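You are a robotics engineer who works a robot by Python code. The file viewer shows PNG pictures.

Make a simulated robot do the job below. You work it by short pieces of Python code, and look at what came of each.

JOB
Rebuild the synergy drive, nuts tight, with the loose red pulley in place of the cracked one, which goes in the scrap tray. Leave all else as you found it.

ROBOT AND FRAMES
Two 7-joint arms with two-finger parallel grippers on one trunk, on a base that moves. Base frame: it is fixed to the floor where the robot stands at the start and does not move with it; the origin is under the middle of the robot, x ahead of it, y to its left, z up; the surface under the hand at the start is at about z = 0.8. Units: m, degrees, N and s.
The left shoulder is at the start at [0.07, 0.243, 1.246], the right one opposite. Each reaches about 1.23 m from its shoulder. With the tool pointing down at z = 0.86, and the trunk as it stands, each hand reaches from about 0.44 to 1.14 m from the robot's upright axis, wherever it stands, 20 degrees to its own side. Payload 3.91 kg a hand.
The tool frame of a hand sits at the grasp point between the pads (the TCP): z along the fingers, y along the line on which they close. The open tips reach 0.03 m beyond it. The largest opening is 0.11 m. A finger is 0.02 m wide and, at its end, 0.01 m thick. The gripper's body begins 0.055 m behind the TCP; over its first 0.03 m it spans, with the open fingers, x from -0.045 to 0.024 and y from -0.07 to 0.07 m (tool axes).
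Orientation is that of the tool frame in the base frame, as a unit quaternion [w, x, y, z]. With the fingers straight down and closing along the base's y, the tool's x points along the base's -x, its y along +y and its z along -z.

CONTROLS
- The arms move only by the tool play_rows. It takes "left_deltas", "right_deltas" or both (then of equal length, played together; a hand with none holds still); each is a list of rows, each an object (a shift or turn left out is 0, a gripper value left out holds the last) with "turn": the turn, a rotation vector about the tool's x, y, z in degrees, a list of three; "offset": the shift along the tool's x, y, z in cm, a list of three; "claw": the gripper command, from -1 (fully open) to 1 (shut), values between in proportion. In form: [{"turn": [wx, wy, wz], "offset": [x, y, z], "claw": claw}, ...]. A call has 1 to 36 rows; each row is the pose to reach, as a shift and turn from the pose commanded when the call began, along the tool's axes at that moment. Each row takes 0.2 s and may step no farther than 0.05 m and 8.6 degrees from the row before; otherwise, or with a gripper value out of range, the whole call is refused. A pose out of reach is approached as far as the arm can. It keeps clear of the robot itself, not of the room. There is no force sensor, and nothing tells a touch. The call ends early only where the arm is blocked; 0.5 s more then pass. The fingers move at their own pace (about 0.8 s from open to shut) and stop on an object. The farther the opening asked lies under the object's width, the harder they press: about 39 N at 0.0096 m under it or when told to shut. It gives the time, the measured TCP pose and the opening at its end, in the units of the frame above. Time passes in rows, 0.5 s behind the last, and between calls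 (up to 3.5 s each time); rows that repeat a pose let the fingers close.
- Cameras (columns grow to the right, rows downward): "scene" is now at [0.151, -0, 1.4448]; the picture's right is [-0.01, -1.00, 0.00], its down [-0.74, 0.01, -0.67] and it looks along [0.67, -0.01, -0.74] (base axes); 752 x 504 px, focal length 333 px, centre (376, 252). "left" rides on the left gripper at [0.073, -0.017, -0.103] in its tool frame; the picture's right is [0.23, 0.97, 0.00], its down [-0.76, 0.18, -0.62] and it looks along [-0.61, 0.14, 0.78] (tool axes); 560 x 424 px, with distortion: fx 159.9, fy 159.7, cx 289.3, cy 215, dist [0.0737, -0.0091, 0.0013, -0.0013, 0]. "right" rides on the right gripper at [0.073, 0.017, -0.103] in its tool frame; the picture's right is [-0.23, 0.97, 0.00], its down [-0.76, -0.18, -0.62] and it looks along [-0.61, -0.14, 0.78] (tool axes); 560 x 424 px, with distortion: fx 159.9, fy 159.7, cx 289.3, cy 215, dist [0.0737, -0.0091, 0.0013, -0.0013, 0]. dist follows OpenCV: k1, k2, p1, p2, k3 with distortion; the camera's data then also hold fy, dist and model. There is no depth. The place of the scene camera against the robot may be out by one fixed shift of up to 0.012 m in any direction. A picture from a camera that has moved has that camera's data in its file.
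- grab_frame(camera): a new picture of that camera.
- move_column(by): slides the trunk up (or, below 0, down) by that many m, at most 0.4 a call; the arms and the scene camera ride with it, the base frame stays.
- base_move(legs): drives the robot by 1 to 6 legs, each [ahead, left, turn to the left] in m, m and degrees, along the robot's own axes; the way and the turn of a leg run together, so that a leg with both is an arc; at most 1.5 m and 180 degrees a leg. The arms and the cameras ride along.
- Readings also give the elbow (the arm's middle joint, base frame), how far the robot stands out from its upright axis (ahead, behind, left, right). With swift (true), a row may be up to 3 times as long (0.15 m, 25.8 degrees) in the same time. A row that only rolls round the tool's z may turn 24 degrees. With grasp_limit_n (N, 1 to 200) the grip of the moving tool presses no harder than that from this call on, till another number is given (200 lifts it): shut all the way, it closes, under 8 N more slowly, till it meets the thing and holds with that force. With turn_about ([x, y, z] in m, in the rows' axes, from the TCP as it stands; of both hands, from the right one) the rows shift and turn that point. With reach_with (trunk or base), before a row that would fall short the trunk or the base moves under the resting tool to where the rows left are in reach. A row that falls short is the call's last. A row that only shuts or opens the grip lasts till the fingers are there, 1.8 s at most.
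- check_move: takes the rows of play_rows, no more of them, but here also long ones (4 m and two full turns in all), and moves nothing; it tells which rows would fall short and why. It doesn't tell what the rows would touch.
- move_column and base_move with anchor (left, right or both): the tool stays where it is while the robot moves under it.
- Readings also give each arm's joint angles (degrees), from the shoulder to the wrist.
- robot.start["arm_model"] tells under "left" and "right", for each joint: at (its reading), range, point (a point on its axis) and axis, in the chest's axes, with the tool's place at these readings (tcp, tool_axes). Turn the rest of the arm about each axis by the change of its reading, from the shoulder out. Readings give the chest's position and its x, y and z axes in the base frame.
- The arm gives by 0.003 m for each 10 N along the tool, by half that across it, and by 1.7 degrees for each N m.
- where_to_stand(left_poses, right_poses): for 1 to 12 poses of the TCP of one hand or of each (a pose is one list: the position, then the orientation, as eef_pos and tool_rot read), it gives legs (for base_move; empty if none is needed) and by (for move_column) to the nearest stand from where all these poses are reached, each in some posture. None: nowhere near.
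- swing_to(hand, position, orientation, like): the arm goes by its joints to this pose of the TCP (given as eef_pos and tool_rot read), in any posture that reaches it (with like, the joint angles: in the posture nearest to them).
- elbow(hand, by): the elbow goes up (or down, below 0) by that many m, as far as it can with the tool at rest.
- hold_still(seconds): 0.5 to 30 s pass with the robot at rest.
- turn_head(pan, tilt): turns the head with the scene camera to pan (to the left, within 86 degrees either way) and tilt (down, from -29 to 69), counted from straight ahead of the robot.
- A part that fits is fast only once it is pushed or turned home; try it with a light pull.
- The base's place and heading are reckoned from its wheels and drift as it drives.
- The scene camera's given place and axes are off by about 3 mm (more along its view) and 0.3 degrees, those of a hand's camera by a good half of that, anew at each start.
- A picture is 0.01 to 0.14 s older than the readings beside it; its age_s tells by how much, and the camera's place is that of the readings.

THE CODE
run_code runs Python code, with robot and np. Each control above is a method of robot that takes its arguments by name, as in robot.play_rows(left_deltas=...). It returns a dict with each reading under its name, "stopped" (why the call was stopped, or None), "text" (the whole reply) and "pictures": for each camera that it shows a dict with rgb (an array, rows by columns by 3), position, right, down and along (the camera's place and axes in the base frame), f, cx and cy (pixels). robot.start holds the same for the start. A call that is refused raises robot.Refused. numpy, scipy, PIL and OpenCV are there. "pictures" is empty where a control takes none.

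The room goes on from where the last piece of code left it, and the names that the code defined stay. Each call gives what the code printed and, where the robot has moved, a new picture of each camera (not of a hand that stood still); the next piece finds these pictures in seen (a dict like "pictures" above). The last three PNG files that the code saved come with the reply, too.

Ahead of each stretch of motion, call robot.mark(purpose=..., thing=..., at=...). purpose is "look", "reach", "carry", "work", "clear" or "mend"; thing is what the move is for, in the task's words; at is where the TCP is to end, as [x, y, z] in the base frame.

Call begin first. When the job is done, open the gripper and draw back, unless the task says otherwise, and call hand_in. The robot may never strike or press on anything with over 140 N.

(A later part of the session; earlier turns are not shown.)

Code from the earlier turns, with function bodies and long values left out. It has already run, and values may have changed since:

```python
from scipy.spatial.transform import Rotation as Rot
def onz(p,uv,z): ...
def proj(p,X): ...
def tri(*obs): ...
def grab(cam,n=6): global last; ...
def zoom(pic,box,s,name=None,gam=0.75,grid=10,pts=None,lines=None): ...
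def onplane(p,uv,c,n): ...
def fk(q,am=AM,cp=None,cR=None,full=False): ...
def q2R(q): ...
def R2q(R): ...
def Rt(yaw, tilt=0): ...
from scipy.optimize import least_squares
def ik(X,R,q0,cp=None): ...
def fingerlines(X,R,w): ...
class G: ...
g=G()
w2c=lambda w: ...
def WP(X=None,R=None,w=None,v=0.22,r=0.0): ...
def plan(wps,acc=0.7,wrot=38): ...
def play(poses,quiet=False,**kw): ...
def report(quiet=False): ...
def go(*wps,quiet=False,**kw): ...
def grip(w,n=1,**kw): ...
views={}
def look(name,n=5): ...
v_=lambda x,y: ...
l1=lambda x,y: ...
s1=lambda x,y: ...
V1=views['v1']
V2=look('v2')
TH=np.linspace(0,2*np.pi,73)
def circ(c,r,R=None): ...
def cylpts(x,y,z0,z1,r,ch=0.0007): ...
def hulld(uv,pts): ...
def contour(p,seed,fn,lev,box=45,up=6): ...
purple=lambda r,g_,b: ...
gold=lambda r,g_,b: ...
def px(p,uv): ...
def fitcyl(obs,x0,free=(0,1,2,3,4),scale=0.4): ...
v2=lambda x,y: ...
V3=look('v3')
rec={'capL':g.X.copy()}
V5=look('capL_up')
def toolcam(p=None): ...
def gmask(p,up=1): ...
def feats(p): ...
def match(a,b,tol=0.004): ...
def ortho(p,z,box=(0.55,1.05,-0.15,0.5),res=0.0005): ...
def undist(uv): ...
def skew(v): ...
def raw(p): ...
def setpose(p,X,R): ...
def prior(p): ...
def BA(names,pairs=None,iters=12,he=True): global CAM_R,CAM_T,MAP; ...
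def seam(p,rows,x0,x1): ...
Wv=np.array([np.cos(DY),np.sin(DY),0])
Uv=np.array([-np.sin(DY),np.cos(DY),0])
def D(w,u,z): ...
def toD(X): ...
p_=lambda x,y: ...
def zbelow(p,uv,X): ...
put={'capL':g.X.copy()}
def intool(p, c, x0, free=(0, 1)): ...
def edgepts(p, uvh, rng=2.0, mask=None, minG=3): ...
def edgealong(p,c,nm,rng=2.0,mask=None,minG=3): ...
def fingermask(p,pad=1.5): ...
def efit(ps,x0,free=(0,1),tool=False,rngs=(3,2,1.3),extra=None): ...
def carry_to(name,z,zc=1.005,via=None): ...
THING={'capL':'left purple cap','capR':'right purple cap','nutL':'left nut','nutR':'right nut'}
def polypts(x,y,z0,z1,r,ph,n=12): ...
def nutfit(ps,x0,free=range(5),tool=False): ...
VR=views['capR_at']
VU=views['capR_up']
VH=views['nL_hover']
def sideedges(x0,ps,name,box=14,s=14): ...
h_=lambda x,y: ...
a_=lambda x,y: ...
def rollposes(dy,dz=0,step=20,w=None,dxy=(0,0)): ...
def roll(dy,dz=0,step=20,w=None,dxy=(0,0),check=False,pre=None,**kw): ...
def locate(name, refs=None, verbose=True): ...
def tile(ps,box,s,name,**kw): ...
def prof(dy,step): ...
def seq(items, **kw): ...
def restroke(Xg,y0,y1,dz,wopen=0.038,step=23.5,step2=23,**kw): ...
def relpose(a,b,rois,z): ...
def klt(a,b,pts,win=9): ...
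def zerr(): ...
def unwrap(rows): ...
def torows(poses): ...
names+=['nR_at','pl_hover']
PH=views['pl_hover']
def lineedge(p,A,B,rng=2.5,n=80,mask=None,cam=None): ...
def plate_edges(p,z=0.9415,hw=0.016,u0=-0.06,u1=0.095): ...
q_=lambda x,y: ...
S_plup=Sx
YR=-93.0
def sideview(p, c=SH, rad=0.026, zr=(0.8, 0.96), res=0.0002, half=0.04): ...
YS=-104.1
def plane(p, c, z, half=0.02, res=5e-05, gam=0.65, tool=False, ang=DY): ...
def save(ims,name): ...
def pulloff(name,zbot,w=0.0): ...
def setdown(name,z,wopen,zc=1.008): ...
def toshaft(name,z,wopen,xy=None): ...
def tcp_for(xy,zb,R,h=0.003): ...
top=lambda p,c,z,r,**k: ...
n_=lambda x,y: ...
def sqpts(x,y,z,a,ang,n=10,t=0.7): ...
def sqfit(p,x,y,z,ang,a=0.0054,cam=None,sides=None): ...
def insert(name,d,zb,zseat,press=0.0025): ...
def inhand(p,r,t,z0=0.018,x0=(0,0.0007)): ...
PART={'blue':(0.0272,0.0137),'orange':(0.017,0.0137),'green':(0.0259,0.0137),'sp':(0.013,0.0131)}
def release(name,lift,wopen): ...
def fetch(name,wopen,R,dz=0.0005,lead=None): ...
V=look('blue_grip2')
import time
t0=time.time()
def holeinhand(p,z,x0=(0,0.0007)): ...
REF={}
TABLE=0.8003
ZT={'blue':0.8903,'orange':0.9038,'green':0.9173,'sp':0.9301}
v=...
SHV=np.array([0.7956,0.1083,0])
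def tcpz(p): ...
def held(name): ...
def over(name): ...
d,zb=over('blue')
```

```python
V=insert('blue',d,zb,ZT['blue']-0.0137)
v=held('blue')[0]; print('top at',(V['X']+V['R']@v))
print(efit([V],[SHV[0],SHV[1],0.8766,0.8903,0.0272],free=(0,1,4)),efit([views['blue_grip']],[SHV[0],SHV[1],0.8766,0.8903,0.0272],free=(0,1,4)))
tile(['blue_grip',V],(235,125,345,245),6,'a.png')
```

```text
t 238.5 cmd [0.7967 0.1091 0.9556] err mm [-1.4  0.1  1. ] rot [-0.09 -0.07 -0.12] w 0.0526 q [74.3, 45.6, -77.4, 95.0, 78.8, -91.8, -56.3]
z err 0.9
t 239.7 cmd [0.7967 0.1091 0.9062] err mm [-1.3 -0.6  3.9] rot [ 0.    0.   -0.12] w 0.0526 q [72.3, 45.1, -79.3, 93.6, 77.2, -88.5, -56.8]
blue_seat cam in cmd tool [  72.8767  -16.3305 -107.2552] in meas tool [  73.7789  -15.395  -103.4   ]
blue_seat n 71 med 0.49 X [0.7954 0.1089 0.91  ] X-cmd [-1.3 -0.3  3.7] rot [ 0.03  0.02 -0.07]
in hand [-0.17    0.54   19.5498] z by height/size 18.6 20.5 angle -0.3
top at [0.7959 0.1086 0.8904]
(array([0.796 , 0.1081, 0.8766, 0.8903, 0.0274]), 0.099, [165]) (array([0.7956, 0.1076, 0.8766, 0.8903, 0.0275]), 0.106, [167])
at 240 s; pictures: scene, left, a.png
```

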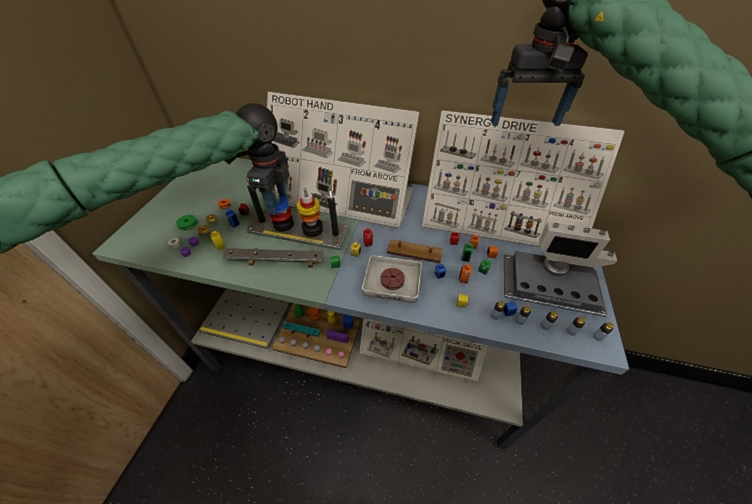

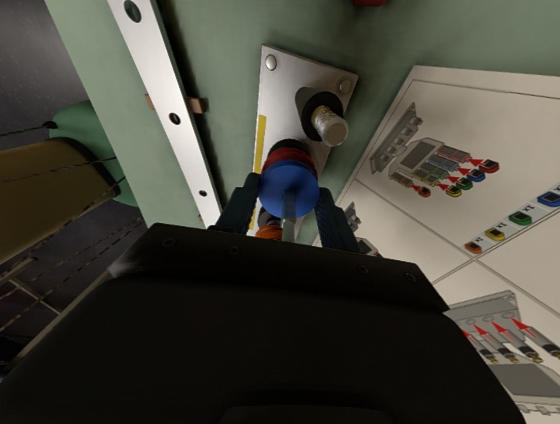

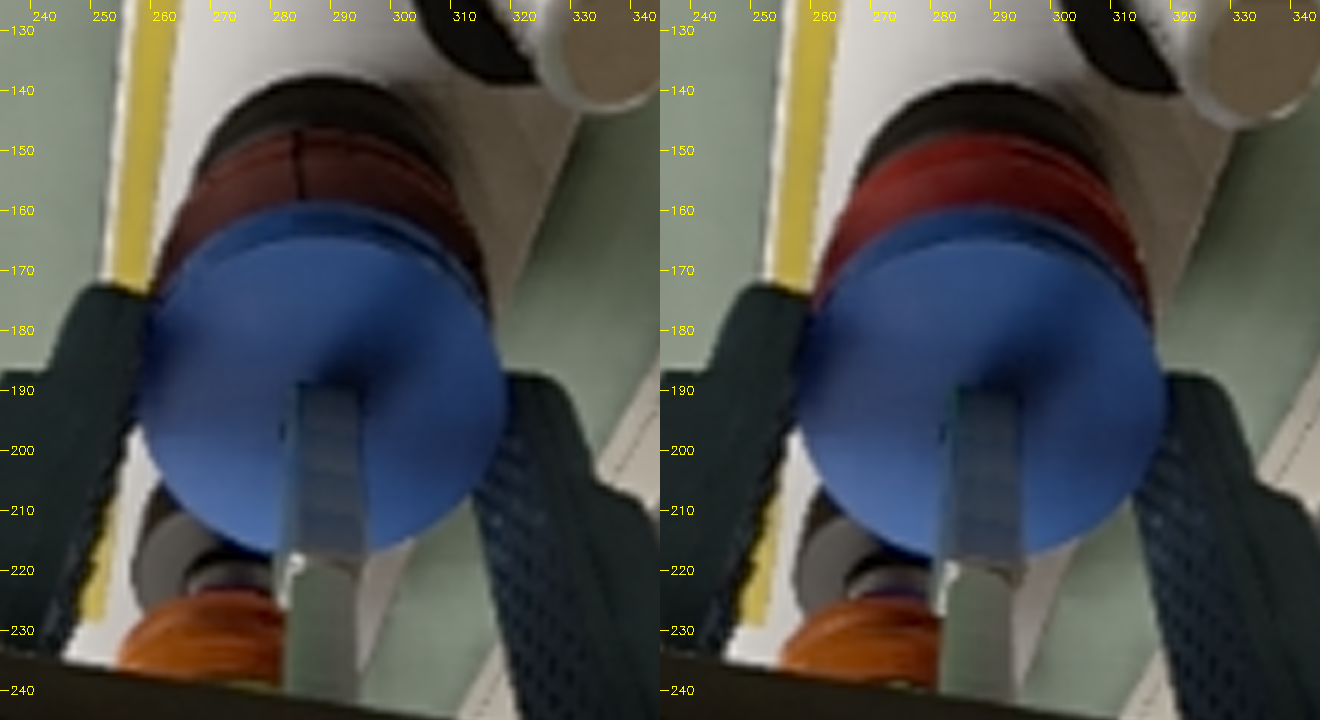

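```python
def pickup(name,wopen,dz=0.0005):
    V=fetch(name,wopen,Rt(YS),dz); g.yaw=YS
    v,ang=holeinhand(V,REF[name]['z']); print('seen at',v*1000,ang)
    d=v[:2]-[0,0.0005]
    assert np.abs(d).max()<0.004
    if abs(d[1])>0.0006 or abs(d[0])>0.0018: play([(g.X+g.R@[d[0],d[1],0],g.R,wopen-0.006)],quiet=True)
    grip(0.0); look(name+'_grip2')
    assert abs(g.r['left_gripper_width']-2*PART[name][0]+0.0015)<0.003
release('blue',0.0025,0.066)
pickup('orange',0.048)
d,zb=over('orange')
tile(['orange_up','orange_over'],(245,125,335,225),7,'a.png')
```

```text
t 243.8 cmd [0.8939 0.3046 0.8328] err mm [-2.7 -0.8 -0.2] rot [ 0.11  0.23 -0.12] w 0.0481 q [69.6, 45.8, -78.3, 68.6, 77.7, -81.7, -82.0]
orange_at2 cam in cmd tool [  73.1524  -17.914  -104.    ] in meas tool [  74.6213  -16.1452 -104.0647]
seen at [ 0.32    1.28   20.2239] -0.4
t 246.2 cmd [0.8947 0.3047 0.8328] err mm [-2.5 -0.2  1.2] rot [-0.05  0.25 -0.03] w 0.0323 q [69.7, 45.5, -78.2, 68.1, 77.9, -81.8, -82.3]
orange_grip2 cam in cmd tool [  72.5681  -16.4623 -104.3   ] in meas tool [  73.1699  -14.5541 -103.1831]
in hand [ 0.2     0.36   19.6185] z by height/size 19.3 20.0 angle 0.9
t 249.8 cmd [0.7963 0.1088 0.9887] err mm [-1.9 -0.8  1.3] rot [-0.07  0.09 -0.12] w 0.0323 q [76.6, 45.8, -77.3, 95.5, 80.7, -93.5, -55.9]
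orange_over cam in cmd tool [  72.2151  -15.873  -105.6815] in meas tool [  73.2534  -14.5035 -104.498 ]
orange_over n 141 med 0.16 X [0.7948 0.1084 0.9891] X-cmd [-1.5 -0.4  0.4] rot [-0.    0.12 -0.04]
part [0.7954 0.1084 0.9695] angle 0.4 off mm [ 0.2249 -0.1246]
at 250 s; pictures: scene, left, a.png
```

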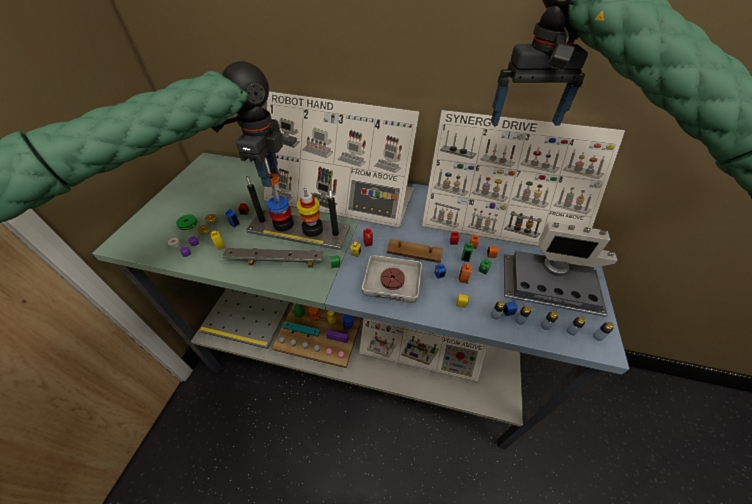

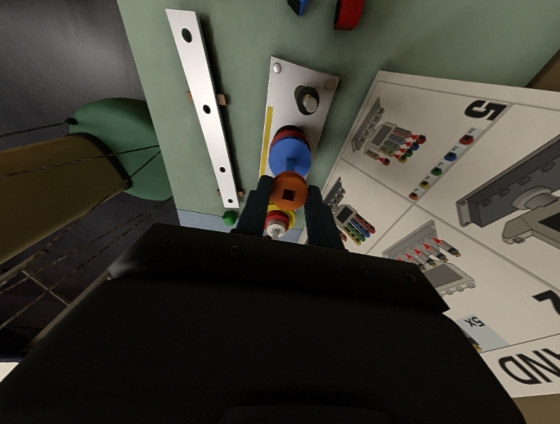

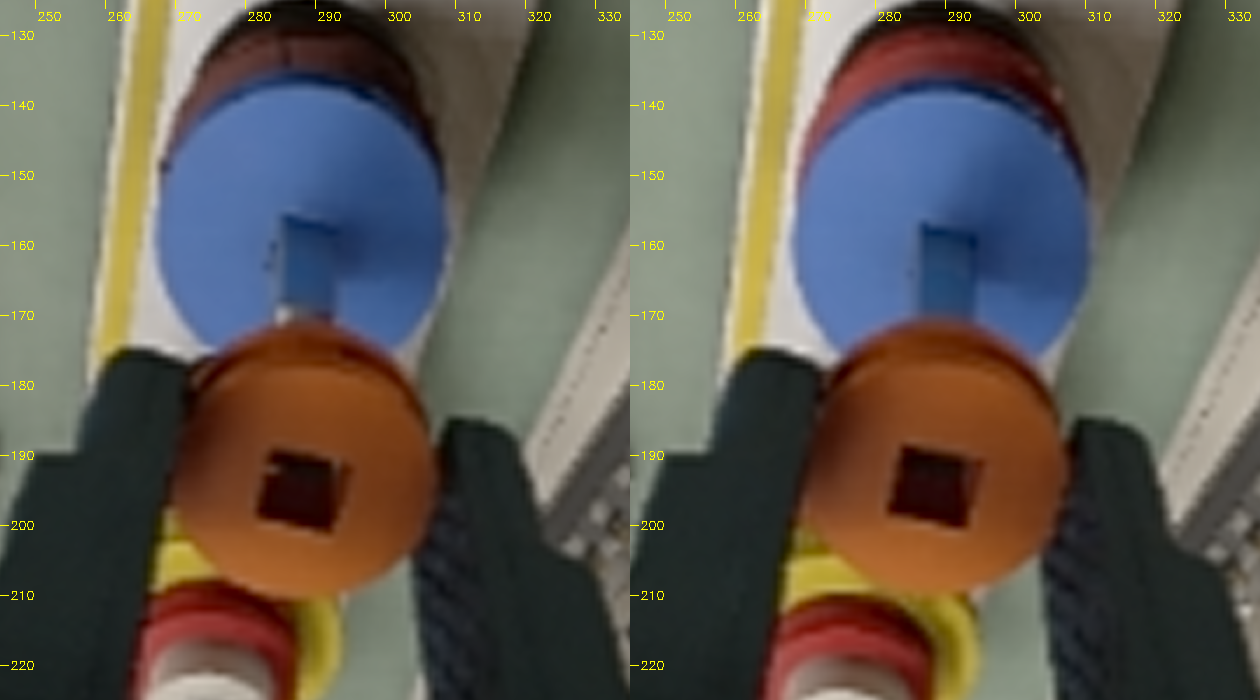

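```python
def seatit(name,d,zb):
    V=insert(name,d,zb,ZT[name]-PART[name][1]); v=held(name)[0]; top=(V['X']+V['R']@v)[2]; print(name,'top at',top,'was',ZT[name])
    assert abs(top-ZT[name])<0.002
seatit('orange',d,zb)
release('orange',0.0025,0.047)
pickup('green',0.064,dz=0.001)
d,zb=over('green')
tile(['orange_grip','orange_seat','green_over'],(245,125,335,235),5,'a.png')
```

```text
t 251.3 cmd [0.7965 0.1087 0.9564] err mm [-1.1 -0.8  0.4] rot [-0.05  0.25 -0.12] w 0.0323 q [74.6, 45.6, -77.9, 94.9, 79.1, -91.6, -56.3]
z err 0.5
t 252.4 cmd [0.7965 0.1087 0.9205] err mm [-1.3 -0.1  4.4] rot [ 0.02  0.16 -0.03] w 0.0323 q [72.5, 45.2, -78.4, 93.9, 77.4, -89.6, -56.7]
orange_seat cam in cmd tool [  72.6438  -17.1406 -106.4905] in meas tool [  72.9904  -16.1944 -102.0803]
orange_seat n 99 med 0.41 X [0.7953 0.1089 0.9245] X-cmd [-1.2  0.2  3.9] rot [0.01 0.12 0.  ]
in hand [ 0.2     0.36   19.6185] z by height/size 19.3 20.0 angle 0.9
orange top at 0.9048318483781964 was 0.9038
t 256.9 cmd [0.8138 0.3836 0.8322] err mm [0.5 0.9 0.9] rot [-0.05  0.25 -0.12] w 0.0643 q [67.2, 56.9, -78.3, 78.6, 79.2, -79.9, -82.9]
green_at2 cam in cmd tool [  73.4305  -16.5881 -104.2   ] in meas tool [  72.2404  -17.4328 -103.37  ]
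seen at [ 0.61   -0.61   19.8486] 0.9
t 258.6 cmd [0.8129 0.3845 0.8322] err mm [-1.2 -0.   0.9] rot [-0.14  0.18 -0.12] w 0.0505 q [67.0, 57.1, -78.1, 78.8, 79.3, -79.7, -83.0]
green_grip2 cam in cmd tool [  72.7447  -18.2429 -105.2   ] in meas tool [  72.6672  -17.5166 -104.4872]
in hand [ 1.22    0.45   19.8853] z by height/size 19.2 20.6 angle -0.7
t 262.2 cmd [0.7959 0.1078 0.989 ] err mm [-1.6 -1.9  0.5] rot [ 0.02  0.16 -0.03] w 0.0497 q [77.0, 45.8, -77.4, 95.5, 81.0, -93.7, -57.1]
green_over cam in cmd tool [  71.6072  -17.4097 -103.7147] in meas tool [  73.8724  -16.6724 -103.1819]
green_over n 137 med 0.19 X [0.7948 0.1072 0.9904] X-cmd [-1.2 -0.7  1.4] rot [0.01 0.14 0.01]
part [0.7956 0.1082 0.9705] angle -0.3 off mm [0.0122 0.1081]
at 262 s; pictures: scene, left, a.png
```

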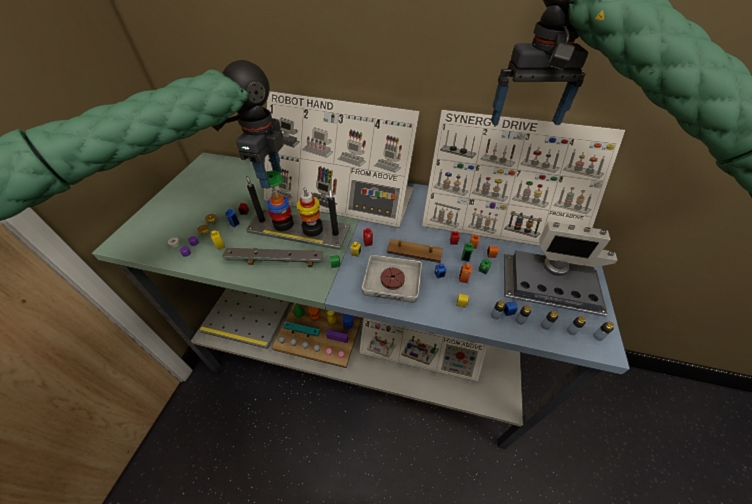

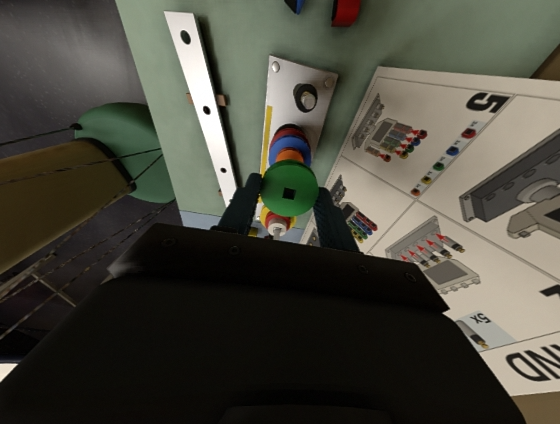

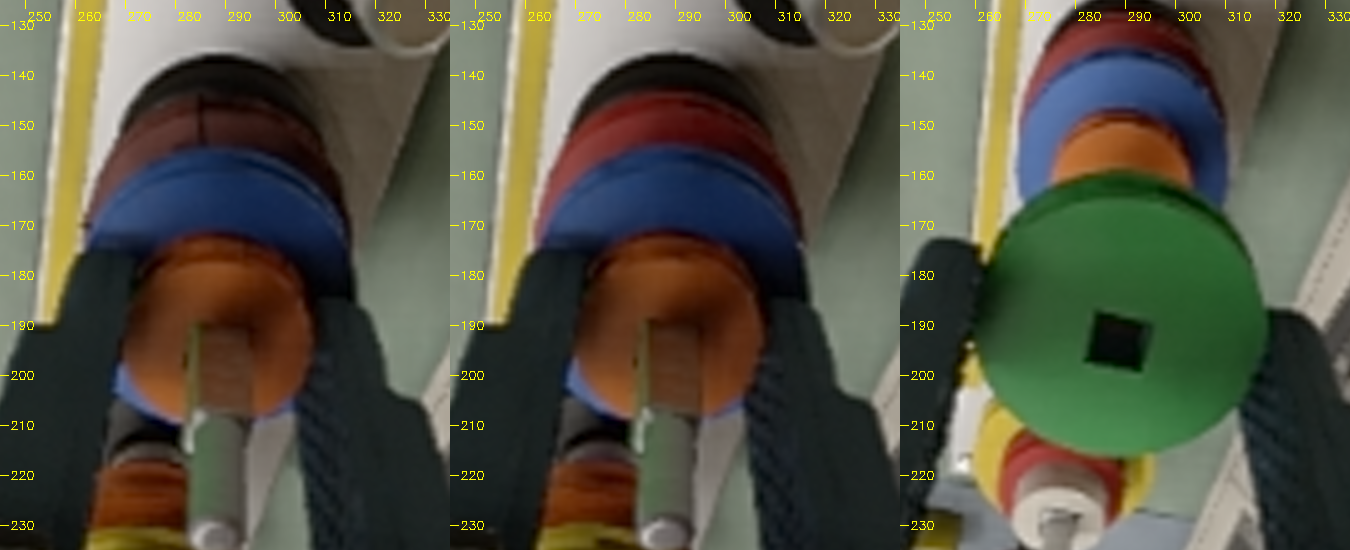

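```python
seatit('green',d,zb)
release('green',0.0025,0.063)
pickup('sp',0.041,dz=0.0005)
d,zb=over('sp')
tile(['green_grip','green_seat','sp_over'],(245,125,335,235),5,'a.png')
```

```text
t 263.8 cmd [0.796  0.108  0.9557] err mm [-0.9 -1.1  0.7] rot [ 0.02  0.16 -0.03] w 0.0497 q [74.9, 45.6, -77.9, 95.0, 79.3, -91.7, -57.4]
z err 0.8
t 264.8 cmd [0.796  0.108  0.9333] err mm [-0.9  0.   3.3] rot [-0.07  0.09  0.13] w 0.0497 q [74.2, 45.6, -79.1, 94.6, 78.7, -89.9, -57.5]
green_seat cam in cmd tool [  71.7945  -18.2008 -107.3917] in meas tool [  71.8514  -17.3246 -104.1935]
green_seat n 131 med 0.34 X [0.7946 0.1075 0.9373] X-cmd [-1.4 -0.4  4. ] rot [-0.07  0.02  0.06]
in hand [ 1.22    0.45   19.8853] z by height/size 19.2 20.6 angle -0.7
green top at 0.9174572416238908 was 0.9173
t 269.5 cmd [0.7326 0.3887 0.8323] err mm [-1.7 -0.8 -0.2] rot [-0.16  0.02 -0.03] w 0.041 q [65.3, 65.4, -79.7, 91.4, 79.3, -77.6, -78.0]
sp_at2 cam in cmd tool [  72.5814  -17.5758 -103.8   ] in meas tool [  73.4852  -16.164  -104.2122]
seen at [ 0.13    1.84   20.4252] 0.1
t 270.9 cmd [0.7339 0.3885 0.8323] err mm [-2.2 -1.1  1.1] rot [-0.23  0.11 -0.03] w 0.0242 q [65.4, 65.2, -79.6, 91.2, 79.5, -77.8, -78.2]
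sp_grip2 cam in cmd tool [  73.3744  -17.7041 -104.9   ] in meas tool [  74.5349  -15.9785 -104.1136]
in hand [ 0.78    0.46   19.8311] z by height/size 19.5 20.2 angle -0.2
t 274.6 cmd [0.7961 0.1083 0.9883] err mm [-2.4 -1.3  1.2] rot [-0.14  0.18 -0.03] w 0.0239 q [76.2, 45.7, -76.7, 95.5, 80.6, -93.7, -56.0]
sp_over cam in cmd tool [  70.8769  -17.6627 -105.4689] in meas tool [  72.3332  -15.9699 -104.4897]
sp_over n 137 med 0.16 X [0.7947 0.1066 0.9896] X-cmd [-1.4 -1.7  1.3] rot [-0.15  0.09 -0.11]
part [0.7953 0.1071 0.9698] angle -1.1 off mm [0.2743 1.2108]
at 275 s; pictures: scene, left, a.png
```

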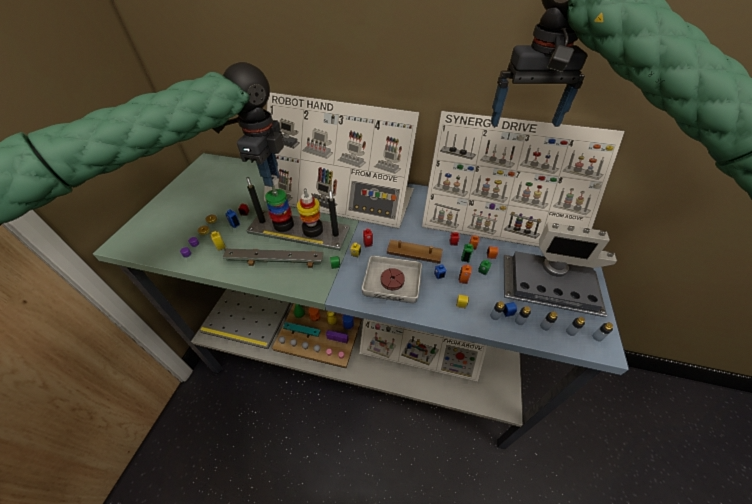

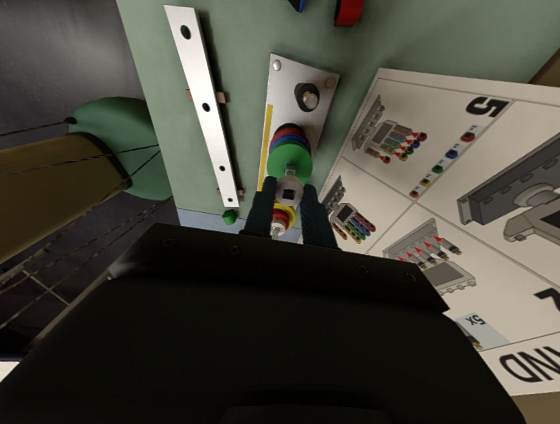

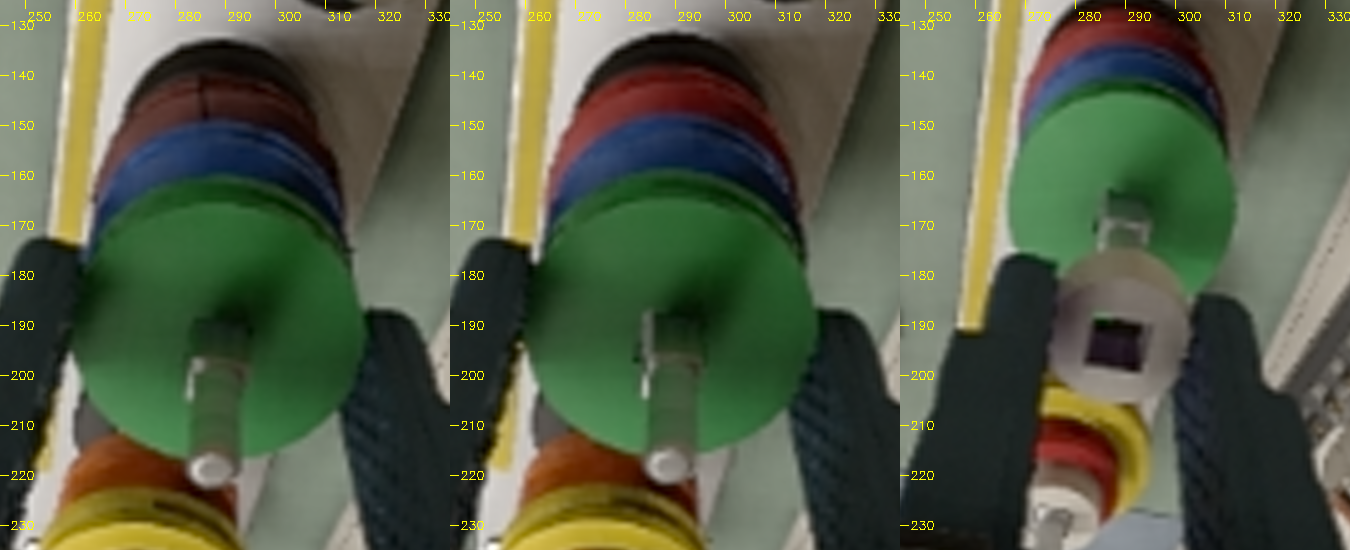

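```python
seatit('sp',d,zb)
tile(['sp_grip','sp_seat'],(250,150,330,225),8.5,'a.png')
```

```text
t 276.3 cmd [0.7963 0.1095 0.9551] err mm [-1.4 -1.1  2.4] rot [-0.25 -0.05 -0.03] w 0.0239 q [74.7, 45.8, -78.1, 95.0, 79.2, -91.1, -56.3]
z err 2.5
t 276.9 cmd [0.7963 0.1095 0.9461] err mm [-1.3 -1.2  3.3] rot [-0.32  0.04 -0.03] w 0.0239 q [74.2, 45.7, -78.2, 94.7, 78.9, -90.7, -56.5]
sp_seat cam in cmd tool [  71.2367  -17.4172 -106.3509] in meas tool [  72.1058  -16.3691 -103.5177]
sp_seat n 161 med 0.28 X [0.7949 0.1087 0.9498] X-cmd [-1.4 -0.7  3.7] rot [-0.27 -0.01 -0.09]
in hand [ 0.78    0.46   19.8311] z by height/size 19.5 20.2 angle -0.2
sp top at 0.929969532770003 was 0.9301
at 277 s; pictures: scene, left, a.png
```

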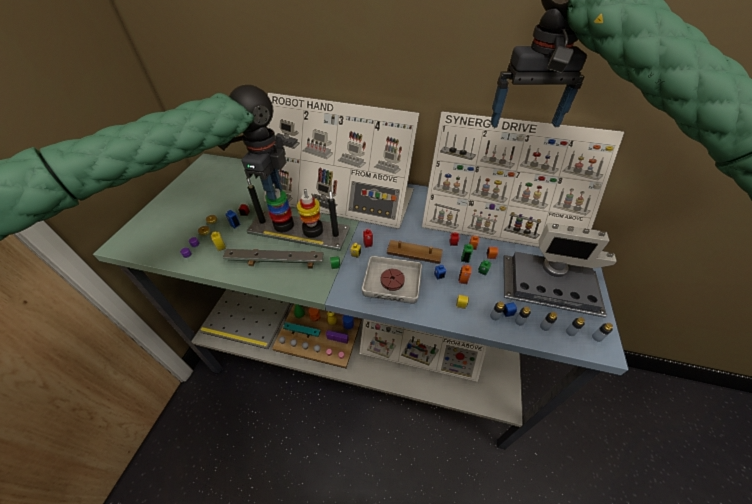

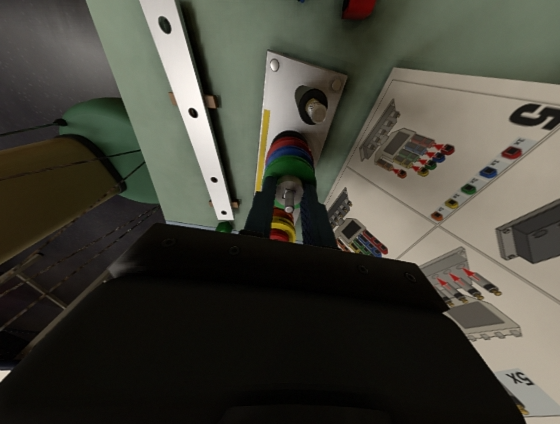

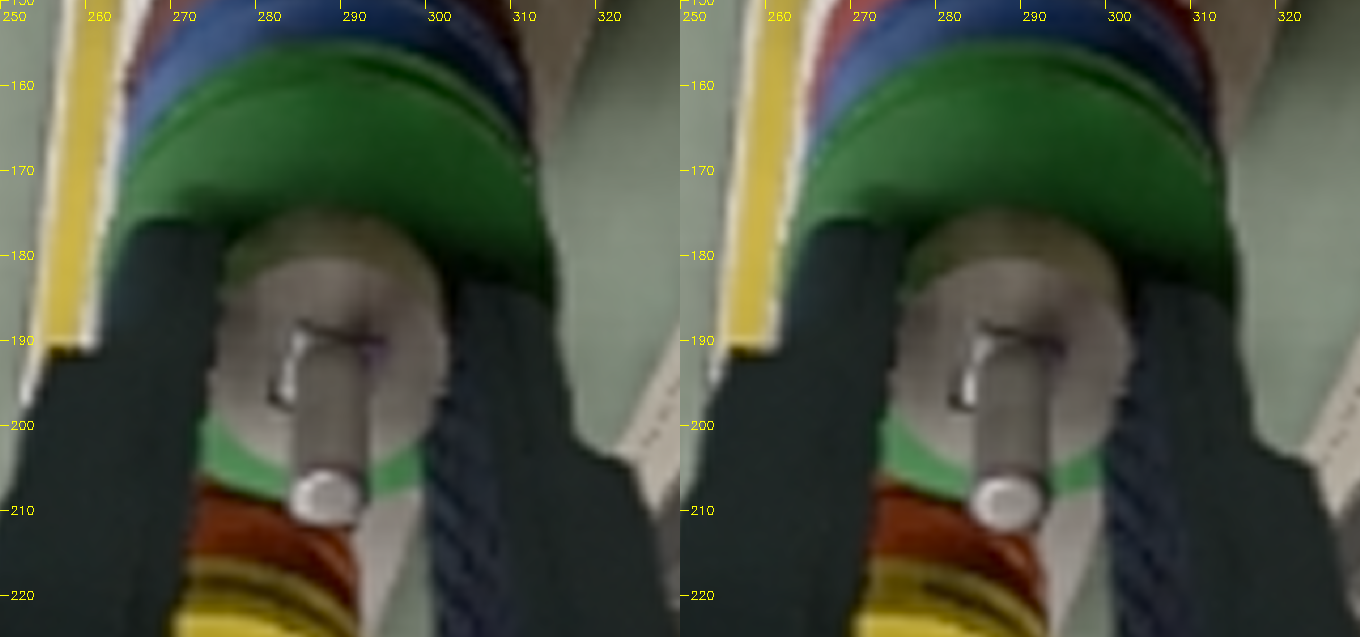

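```python
release('sp',0.002,0.04)
tgt=put['plate']-[0,0,0.0005]
robot.mark(purpose='reach',thing='top plate',at=list(tgt))
go(WP(g.X*[1,1,0]+[0,0,1.0],v=0.15,r=0.012),WP(tgt*[1,1,0]+[0,0,1.0],Rt(YR),0.046,v=0.18,r=0.035),WP(tgt+[0,0,0.025],v=0.18),WP(tgt,v=0.055)); g.yaw=YR
V=look('plate_at2')
def circfit(p,x,y,z,r,cam=None,arc=None):
    cam=cam or p; v=np.array([x,y,r])
    for rg in (3,1.8,1.2):
        P=circ((v[0],v[1],z),v[2])[:-1]; c=proj(cam,P); nm=proj(cam,circ((v[0],v[1],z),v[2]+0.0005)[:-1])-c; nm/=np.linalg.norm(nm,axis=1)[:,None]
        if arc is not None: s=arc(TH[:-1]); c,nm=c[s],nm[s]
        e=edgealong(p,c,nm,rg,None,minG=1.5); Q=np.array([onz(cam,u,z)[:2] for u in e])
        s=least_squares(lambda v:np.r_[(np.linalg.norm(Q-v[:2],axis=1)-v[2])*1000,(v[2]-r)*1000],v,loss='cauchy',f_scale=0.15,x_scale=1e-3); v=s.x
    return v
def plate_inhand(p,z=0.0222):
    tc=toolcam(); a=circfit(p,0.0435,0.0005,z,0.0046,tc); b=circfit(p,-0.0425,0.0004,z,0.0046,tc)
    ed=[]
    for s in(-1,1):
        e=lineedge(p,np.array([0.012,s*0.015+0.0005,z]),np.array([0.098,s*0.015+0.0005,z]),3,cam=tc); q=np.array([onz(tc,u,z) for u in e])
        f=least_squares(lambda v:(q[:,1]-v[0]-v[1]*q[:,0])*1000,[np.median(q[:,1]),0],loss='cauchy',f_scale=0.1); ed.append((round(f.x[0]*1000,2),round(np.degrees(f.x[1]),2)))
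    return (a*1000).round(2),(b*1000).round(2),round(np.linalg.norm((a-b)[:2])*1000,2),ed
for n in('pl_up','pl_down','pl_put','plate_at2'): print(n,plate_inhand(views[n]))
tile(['pl_put','plate_at2'],(240,90,350,245),6,'a.png',gam=0.6)
```

```text
t 280.4 cmd [0.6808 0.1129 0.839 ] err mm [-2.9 -0.1  0.9] rot [ 0.16 -0.    0.25] w 0.0461 q [65.0, 52.5, -81.1, 108.1, 71.7, -84.0, -37.5]
plate_at2 cam in cmd tool [  72.3794  -18.6079 -106.2   ] in meas tool [  73.0406  -15.4212 -105.0929]
pl_up (array([43.42,  0.32,  5.01]), array([-42.77,   0.13,   4.71]), np.float64(86.19), [(np.float64(-14.47), np.float64(0.02)), (np.float64(14.55), np.float64(0.66))])
pl_down (array([43.46,  0.39,  4.95]), array([-42.7 ,   0.17,   4.74]), np.float64(86.17), [(np.float64(-14.39), np.float64(0.12)), (np.float64(15.23), np.float64(0.2))])
pl_put (array([43.11,  1.08,  5.01]), array([-43.51,   1.19,   4.8 ]), np.float64(86.62), [(np.float64(-13.66), np.float64(-0.05)), (np.float64(16.05), np.float64(0.11))])
plate_at2 (array([42.23,  1.37,  4.96]), array([-44.1,   1.3,   4.7]), np.float64(86.33), [(np.float64(-13.42), np.float64(0.12)), (np.float64(16.21), np.float64(0.21))])
at 280 s; pictures: scene, left, a.png
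```

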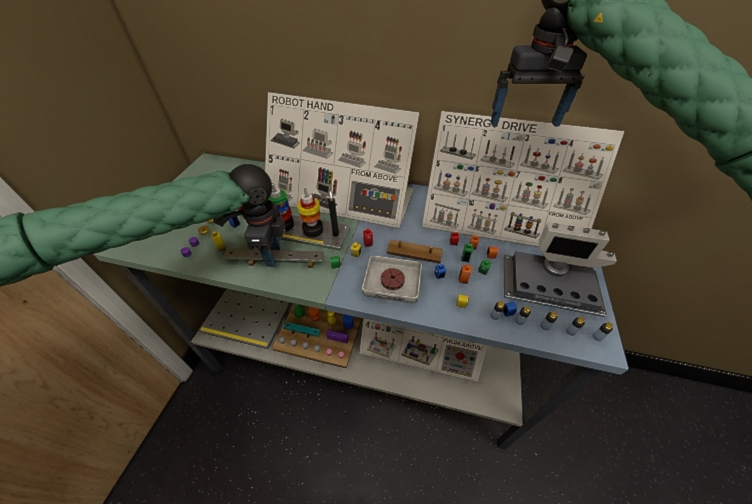

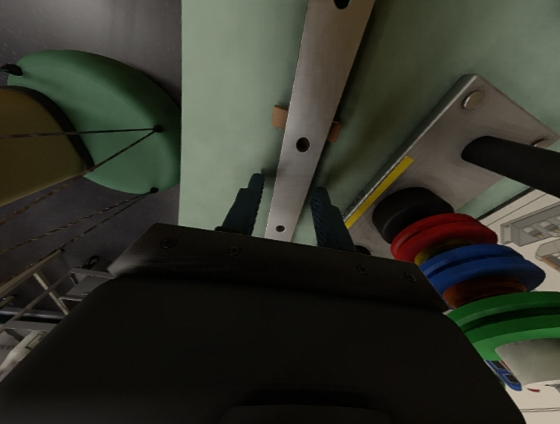

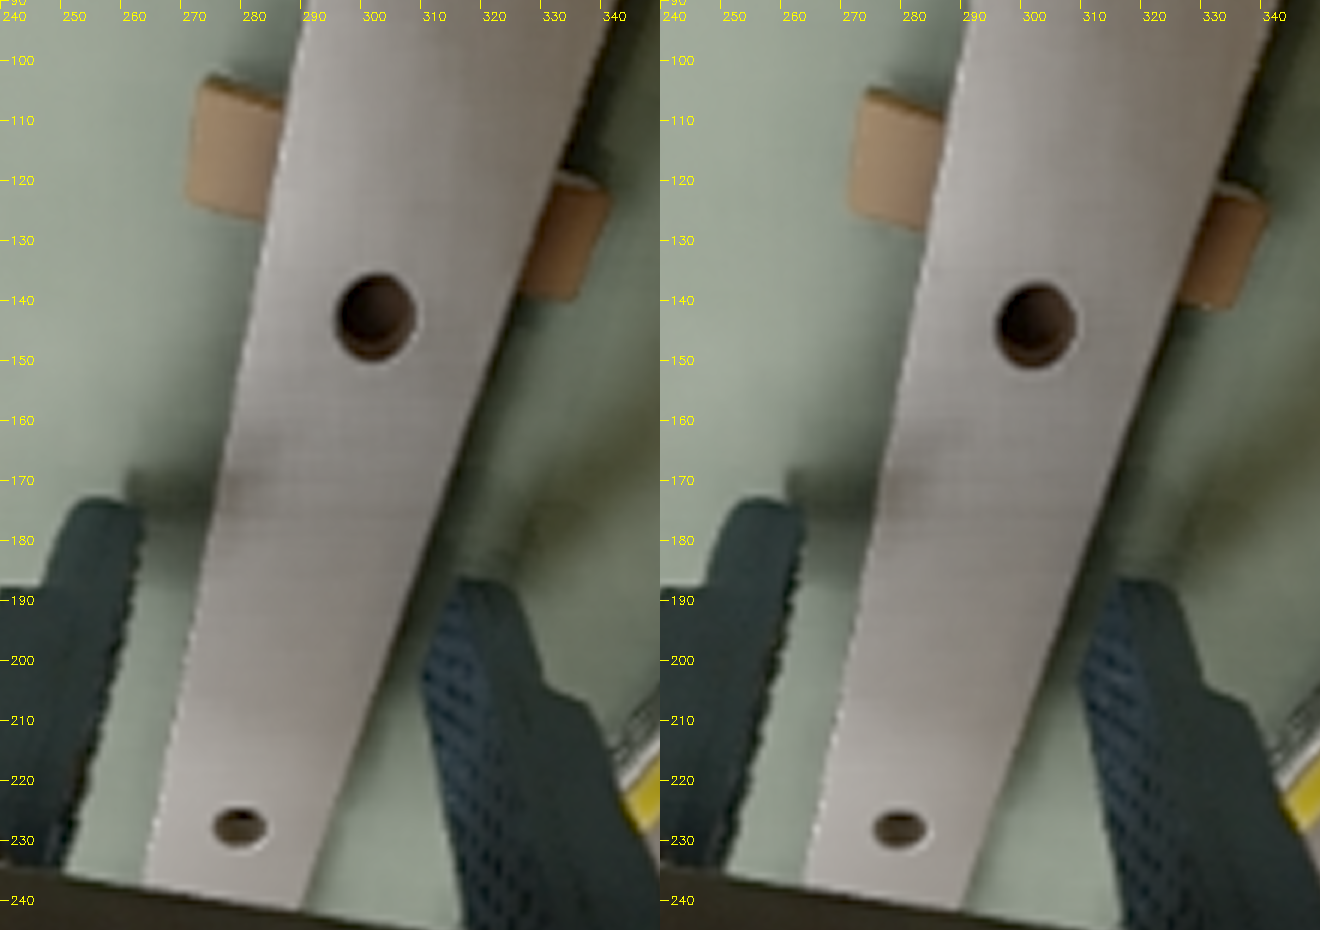

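```python
play([(g.X+g.R@[-0.001,0.0009,0],g.R,0.038)],quiet=True)
grip(0.0); V=look('plate_grip2'); print(plate_inhand(V))
tgt=rec['plate']*[1,1,0]+[0,0,0.9925]
robot.mark(purpose='carry',thing='top plate',at=list(rec['plate']))
go(WP(g.X+[0,0,0.02],v=0.08),WP(g.X*[1,1,0]+[0,0,1.004],v=0.18,r=0.035),WP(tgt+[0,0,0.011],Rt(-104.1),v=0.15,r=0.008),WP(tgt,v=0.03)); g.yaw=-104.1
look('plate_over'); V=locate('plate_over',refs=['pl_up','pl_hover','sp_up','green_up','orange_up','blue_up'])
def plate_world(p):
    a,b,_,ed=plate_inhand(p); A=p['X']+p['R']@[a[0]/1000,a[1]/1000,0.0222]; B=p['X']+p['R']@[b[0]/1000,b[1]/1000,0.0222]
    return toD((A+B)/2)*1000,round(np.degrees(np.arctan2(-(A-B)@Wv,(A-B)@Uv)),2),a,b,ed
print('now',plate_world(V)); print('up ',plate_world(views['pl_up']))
pg=locate('pl_grip',refs=['pl_up','pl_hover']); a,b,_,_=plate_inhand(views['pl_up'])
print('seated',toD(pg['X']+pg['R']@[(a[0]+b[0])/2000,(a[1]+b[1])/2000,0.0222])*1000, Rot.from_matrix(pg['R']@Rt(-104.1).T).as_rotvec(degrees=True))
for nm,x0,ps in [('nutL',[0.8123,0.1722,0.9436,0.9527,0.015],[V2,V3,V5,VR,VU,VH]),('nutR',[0.7593,-0.0385,0.9437,0.9529,0.0149],[V1,V2,V3,V5,VR,VU,VH,views['nR_at']])]:
    x=nutfit(ps,x0); print(nm,x,toD(x[0][:3])*1000)
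print('shaftL',toD(SHV)*1000)
tile(['pl_up','plate_over'],(250,0,370,245),5,'a.png',gam=0.6)
Sx=grab('scene'); save([zoom(S_plup,(232,160,347,215),11)],'b.png'); zoom(Sx,(232,160,347,215),11,'c.png')
```

```text
t 281.9 cmd [0.6816 0.1119 0.839 ] err mm [-2.2  1.1  1.1] rot [0.08 0.08 0.08] w 0.0295 q [65.1, 52.3, -81.0, 107.9, 71.8, -84.1, -37.5]
plate_grip2 cam in cmd tool [  72.328   -18.5515 -106.1   ] in meas tool [  71.5151  -16.3048 -104.8781]
(array([43.02,  0.54,  5.02]), array([-44.02,   0.38,   4.76]), np.float64(87.04), [(np.float64(-14.33), np.float64(0.09)), (np.float64(15.56), np.float64(0.18))])
t 284.7 cmd [0.786  0.0676 0.9925] err mm [-0.3 -2.3  2.1] rot [0.   0.   0.13] w 0.0295 q [76.9, 43.4, -77.4, 97.2, 80.5, -94.2, -51.6]
plate_over cam in cmd tool [  70.7003  -17.1842 -103.9   ] in meas tool [  73.0964  -17.2551 -101.8   ]
plate_over n 195 med 0.18 X [0.7849 0.0665 0.9941] X-cmd [-1.1 -1.1  1.6] rot [ 0.02 -0.07  0.2 ]
now (array([  0.215 ,  -0.0379, 971.9128]), np.float64(0.24), array([42.98,  0.45,  5.03]), array([-44.06,   0.36,   4.78]), [(np.float64(-14.55), np.float64(0.09)), (np.float64(14.91), np.float64(0.55))])
up  (array([ -0.0125,   1.086 , 969.7574]), np.float64(-0.09), array([43.42,  0.32,  5.01]), array([-42.77,   0.13,   4.71]), [(np.float64(-14.47), np.float64(0.02)), (np.float64(14.55), np.float64(0.66))])
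pl_grip n 131 med 0.26 X [0.7847 0.0663 0.9613] X-cmd [-1.3 -1.3  2.3] rot [ 0.1   0.22 -0.08]
seated [ -0.2342   0.5634 939.0533] [ 0.0984  0.2171 -0.0797]
nutL (array([0.8117, 0.1719, 0.9443, 0.9531, 0.0149]), np.float64(15.2), 0.114) [ -0.0542 109.2517 944.2672]
nutR (array([ 0.7592, -0.0378,  0.9439,  0.953 ,  0.0148]), np.float64(16.4), 0.144) [   0.4964 -106.964   943.8702]
shaftL [-0.1004 43.6078  0.    ]
at 285 s; pictures: scene, left, a.png, b.png, c.png
```

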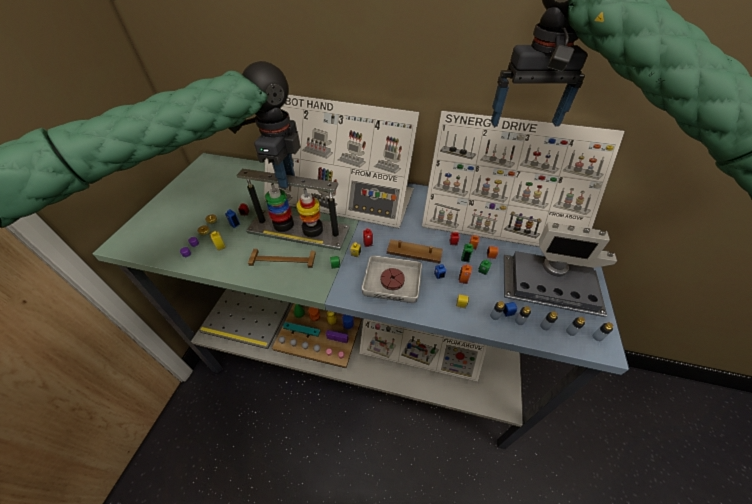

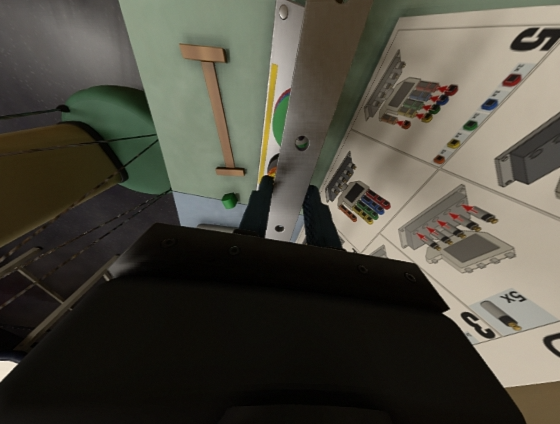

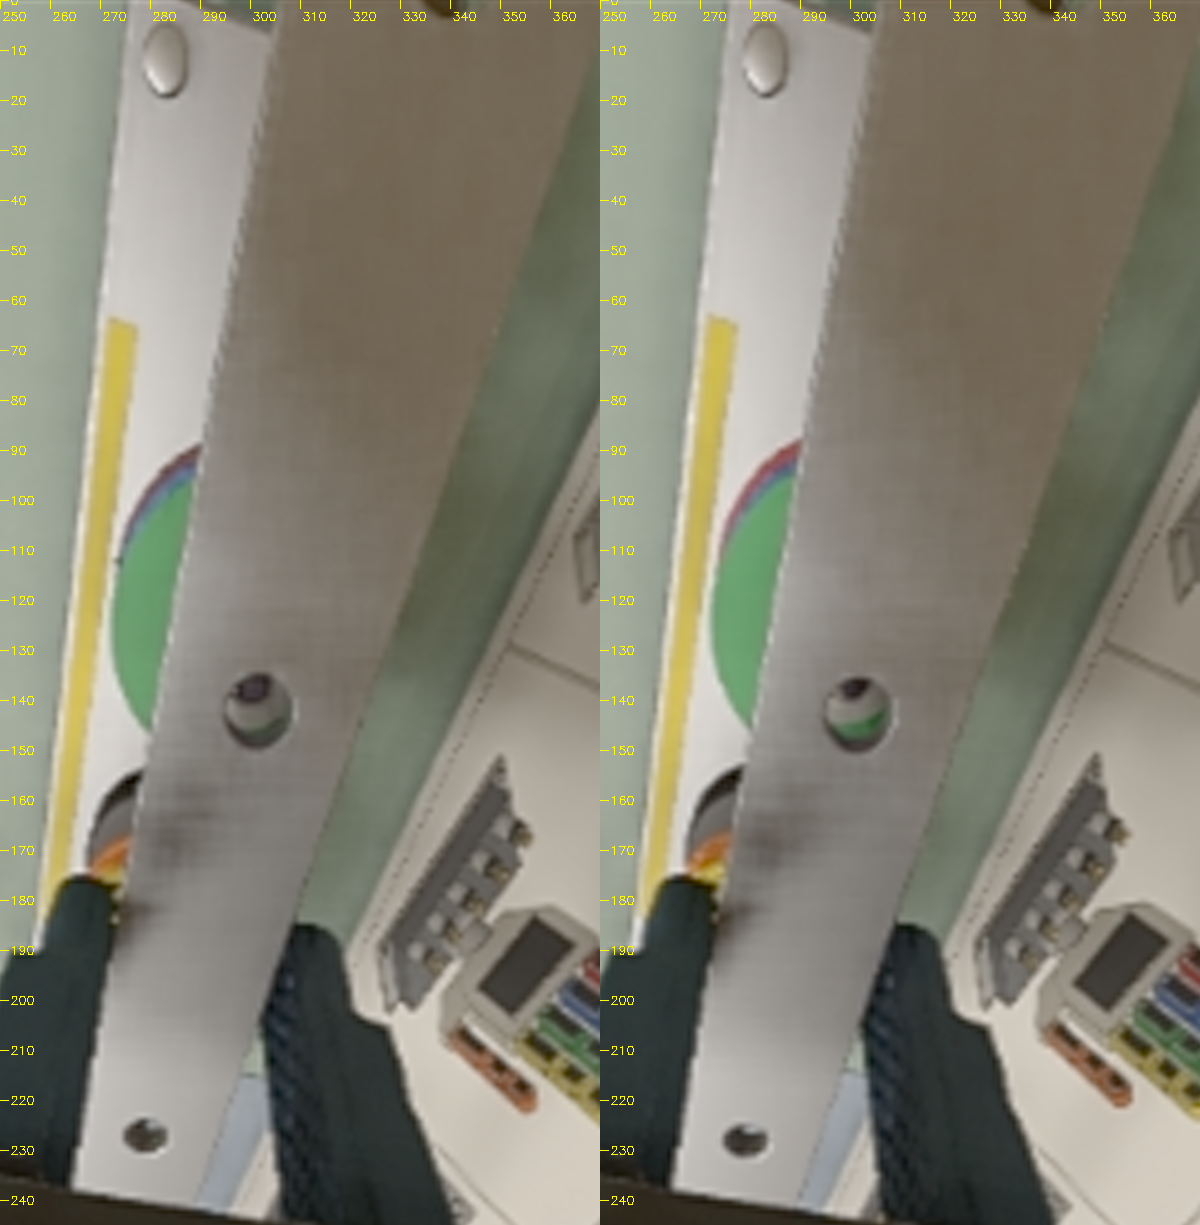

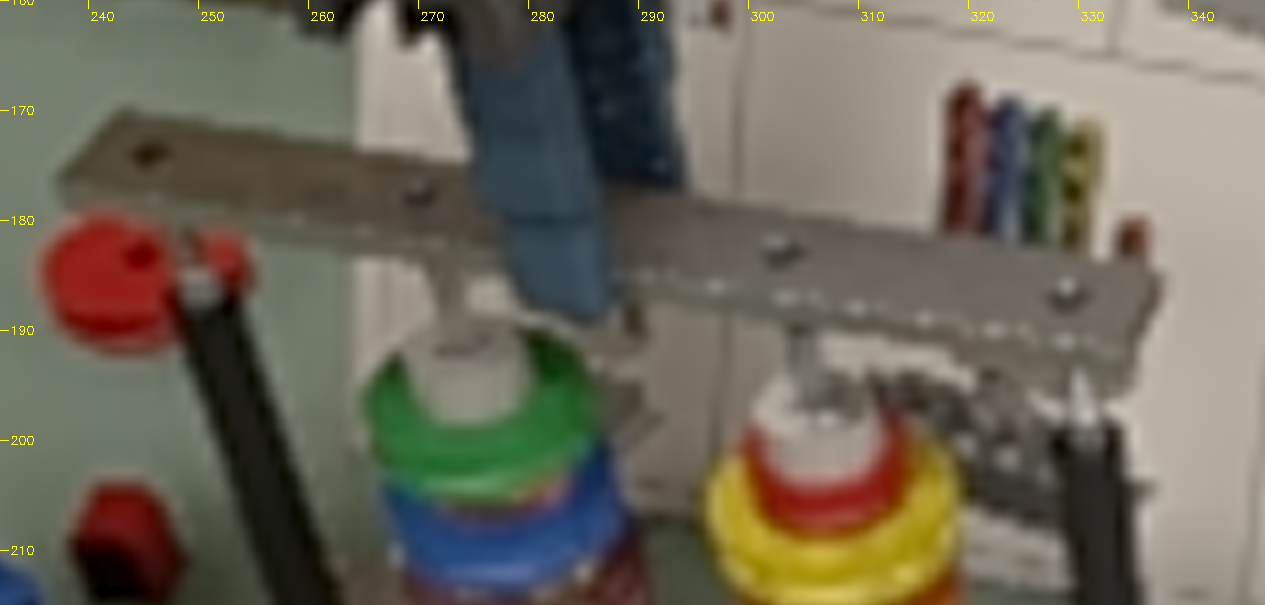

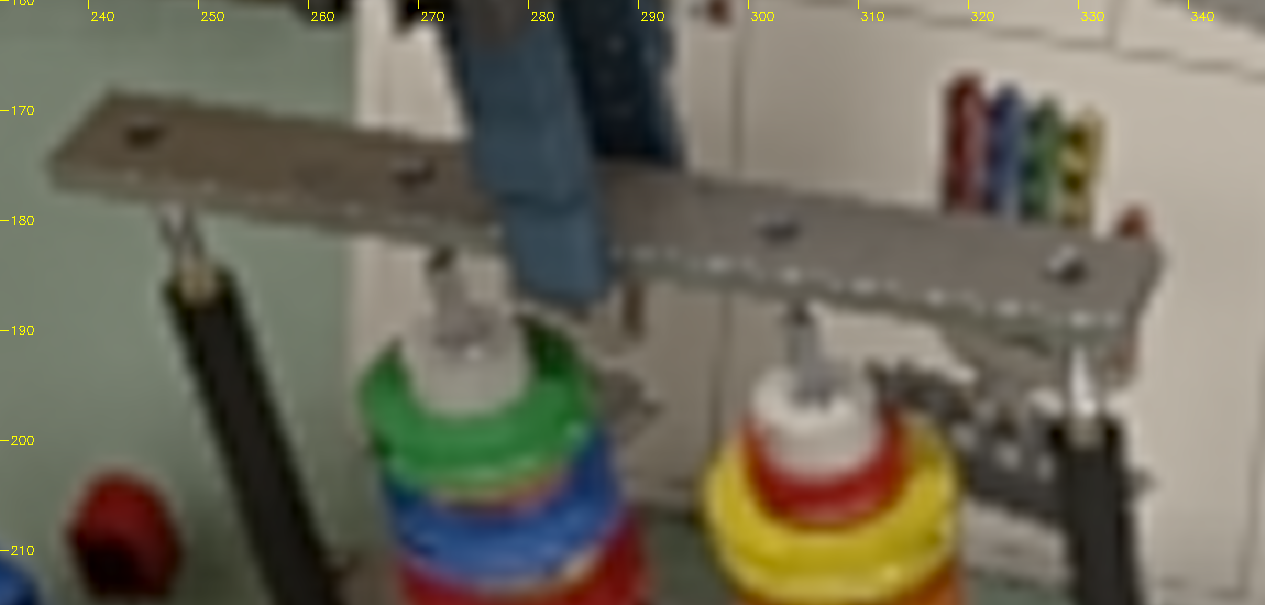

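```python
X=g.X+0.00015*Uv-0.0001*Wv; R=Rt(-104.25); g.yaw=-104.25; zb=0.965
go(WP(X-[0,0,0.003],R,v=0.03),WP(X-[0,0,zb-0.952],v=0.02))
e=zerr(); print(e); assert e<0.004
go(WP(X-[0,0,zb-0.944],v=0.025))
e=zerr(); print(e); assert e<0.004
go(WP(X-[0,0,zb-0.928],v=0.03))
look('plate_seat'); V=locate('plate_seat',refs=['pl_up','pl_hover','sp_up','sp_hover'])
print(V['X'][2]-0.021, 'was', pg['X'][2]-0.0222)
tile(['pl_grip','plate_seat'],(250,0,370,245),5,'a.png',gam=0.6)
```

```text
t 285.9 cmd [0.786  0.0678 0.9795] err mm [-0.4 -0.7  1.9] rot [ 0.07 -0.09  0.03] w 0.0295 q [76.1, 43.3, -77.7, 97.0, 79.8, -93.5, -52.1]
0.0018000000000000238
t 286.6 cmd [0.786  0.0678 0.9715] err mm [-1.4 -1.8  2. ] rot [0.09 0.07 0.03] w 0.0295 q [75.6, 43.3, -77.8, 96.9, 79.5, -93.1, -52.1]
0.0023999999999999577
t 287.7 cmd [0.786  0.0678 0.9555] err mm [-1.3 -2.6  3.8] rot [ 0.07 -0.09  0.03] w 0.0295 q [74.7, 43.2, -78.1, 96.6, 78.7, -92.2, -52.3]
plate_seat cam in cmd tool [  71.8636  -17.2014 -108.8   ] in meas tool [  74.8867  -16.4333 -104.9022]
plate_seat n 135 med 0.29 X [0.784  0.0664 0.9599] X-cmd [-2.  -1.4  4.4] rot [ 0.04 -0.03  0.06]
0.9388655563649816 was 0.9390537496409811
at 288 s; pictures: scene, left, a.png
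```

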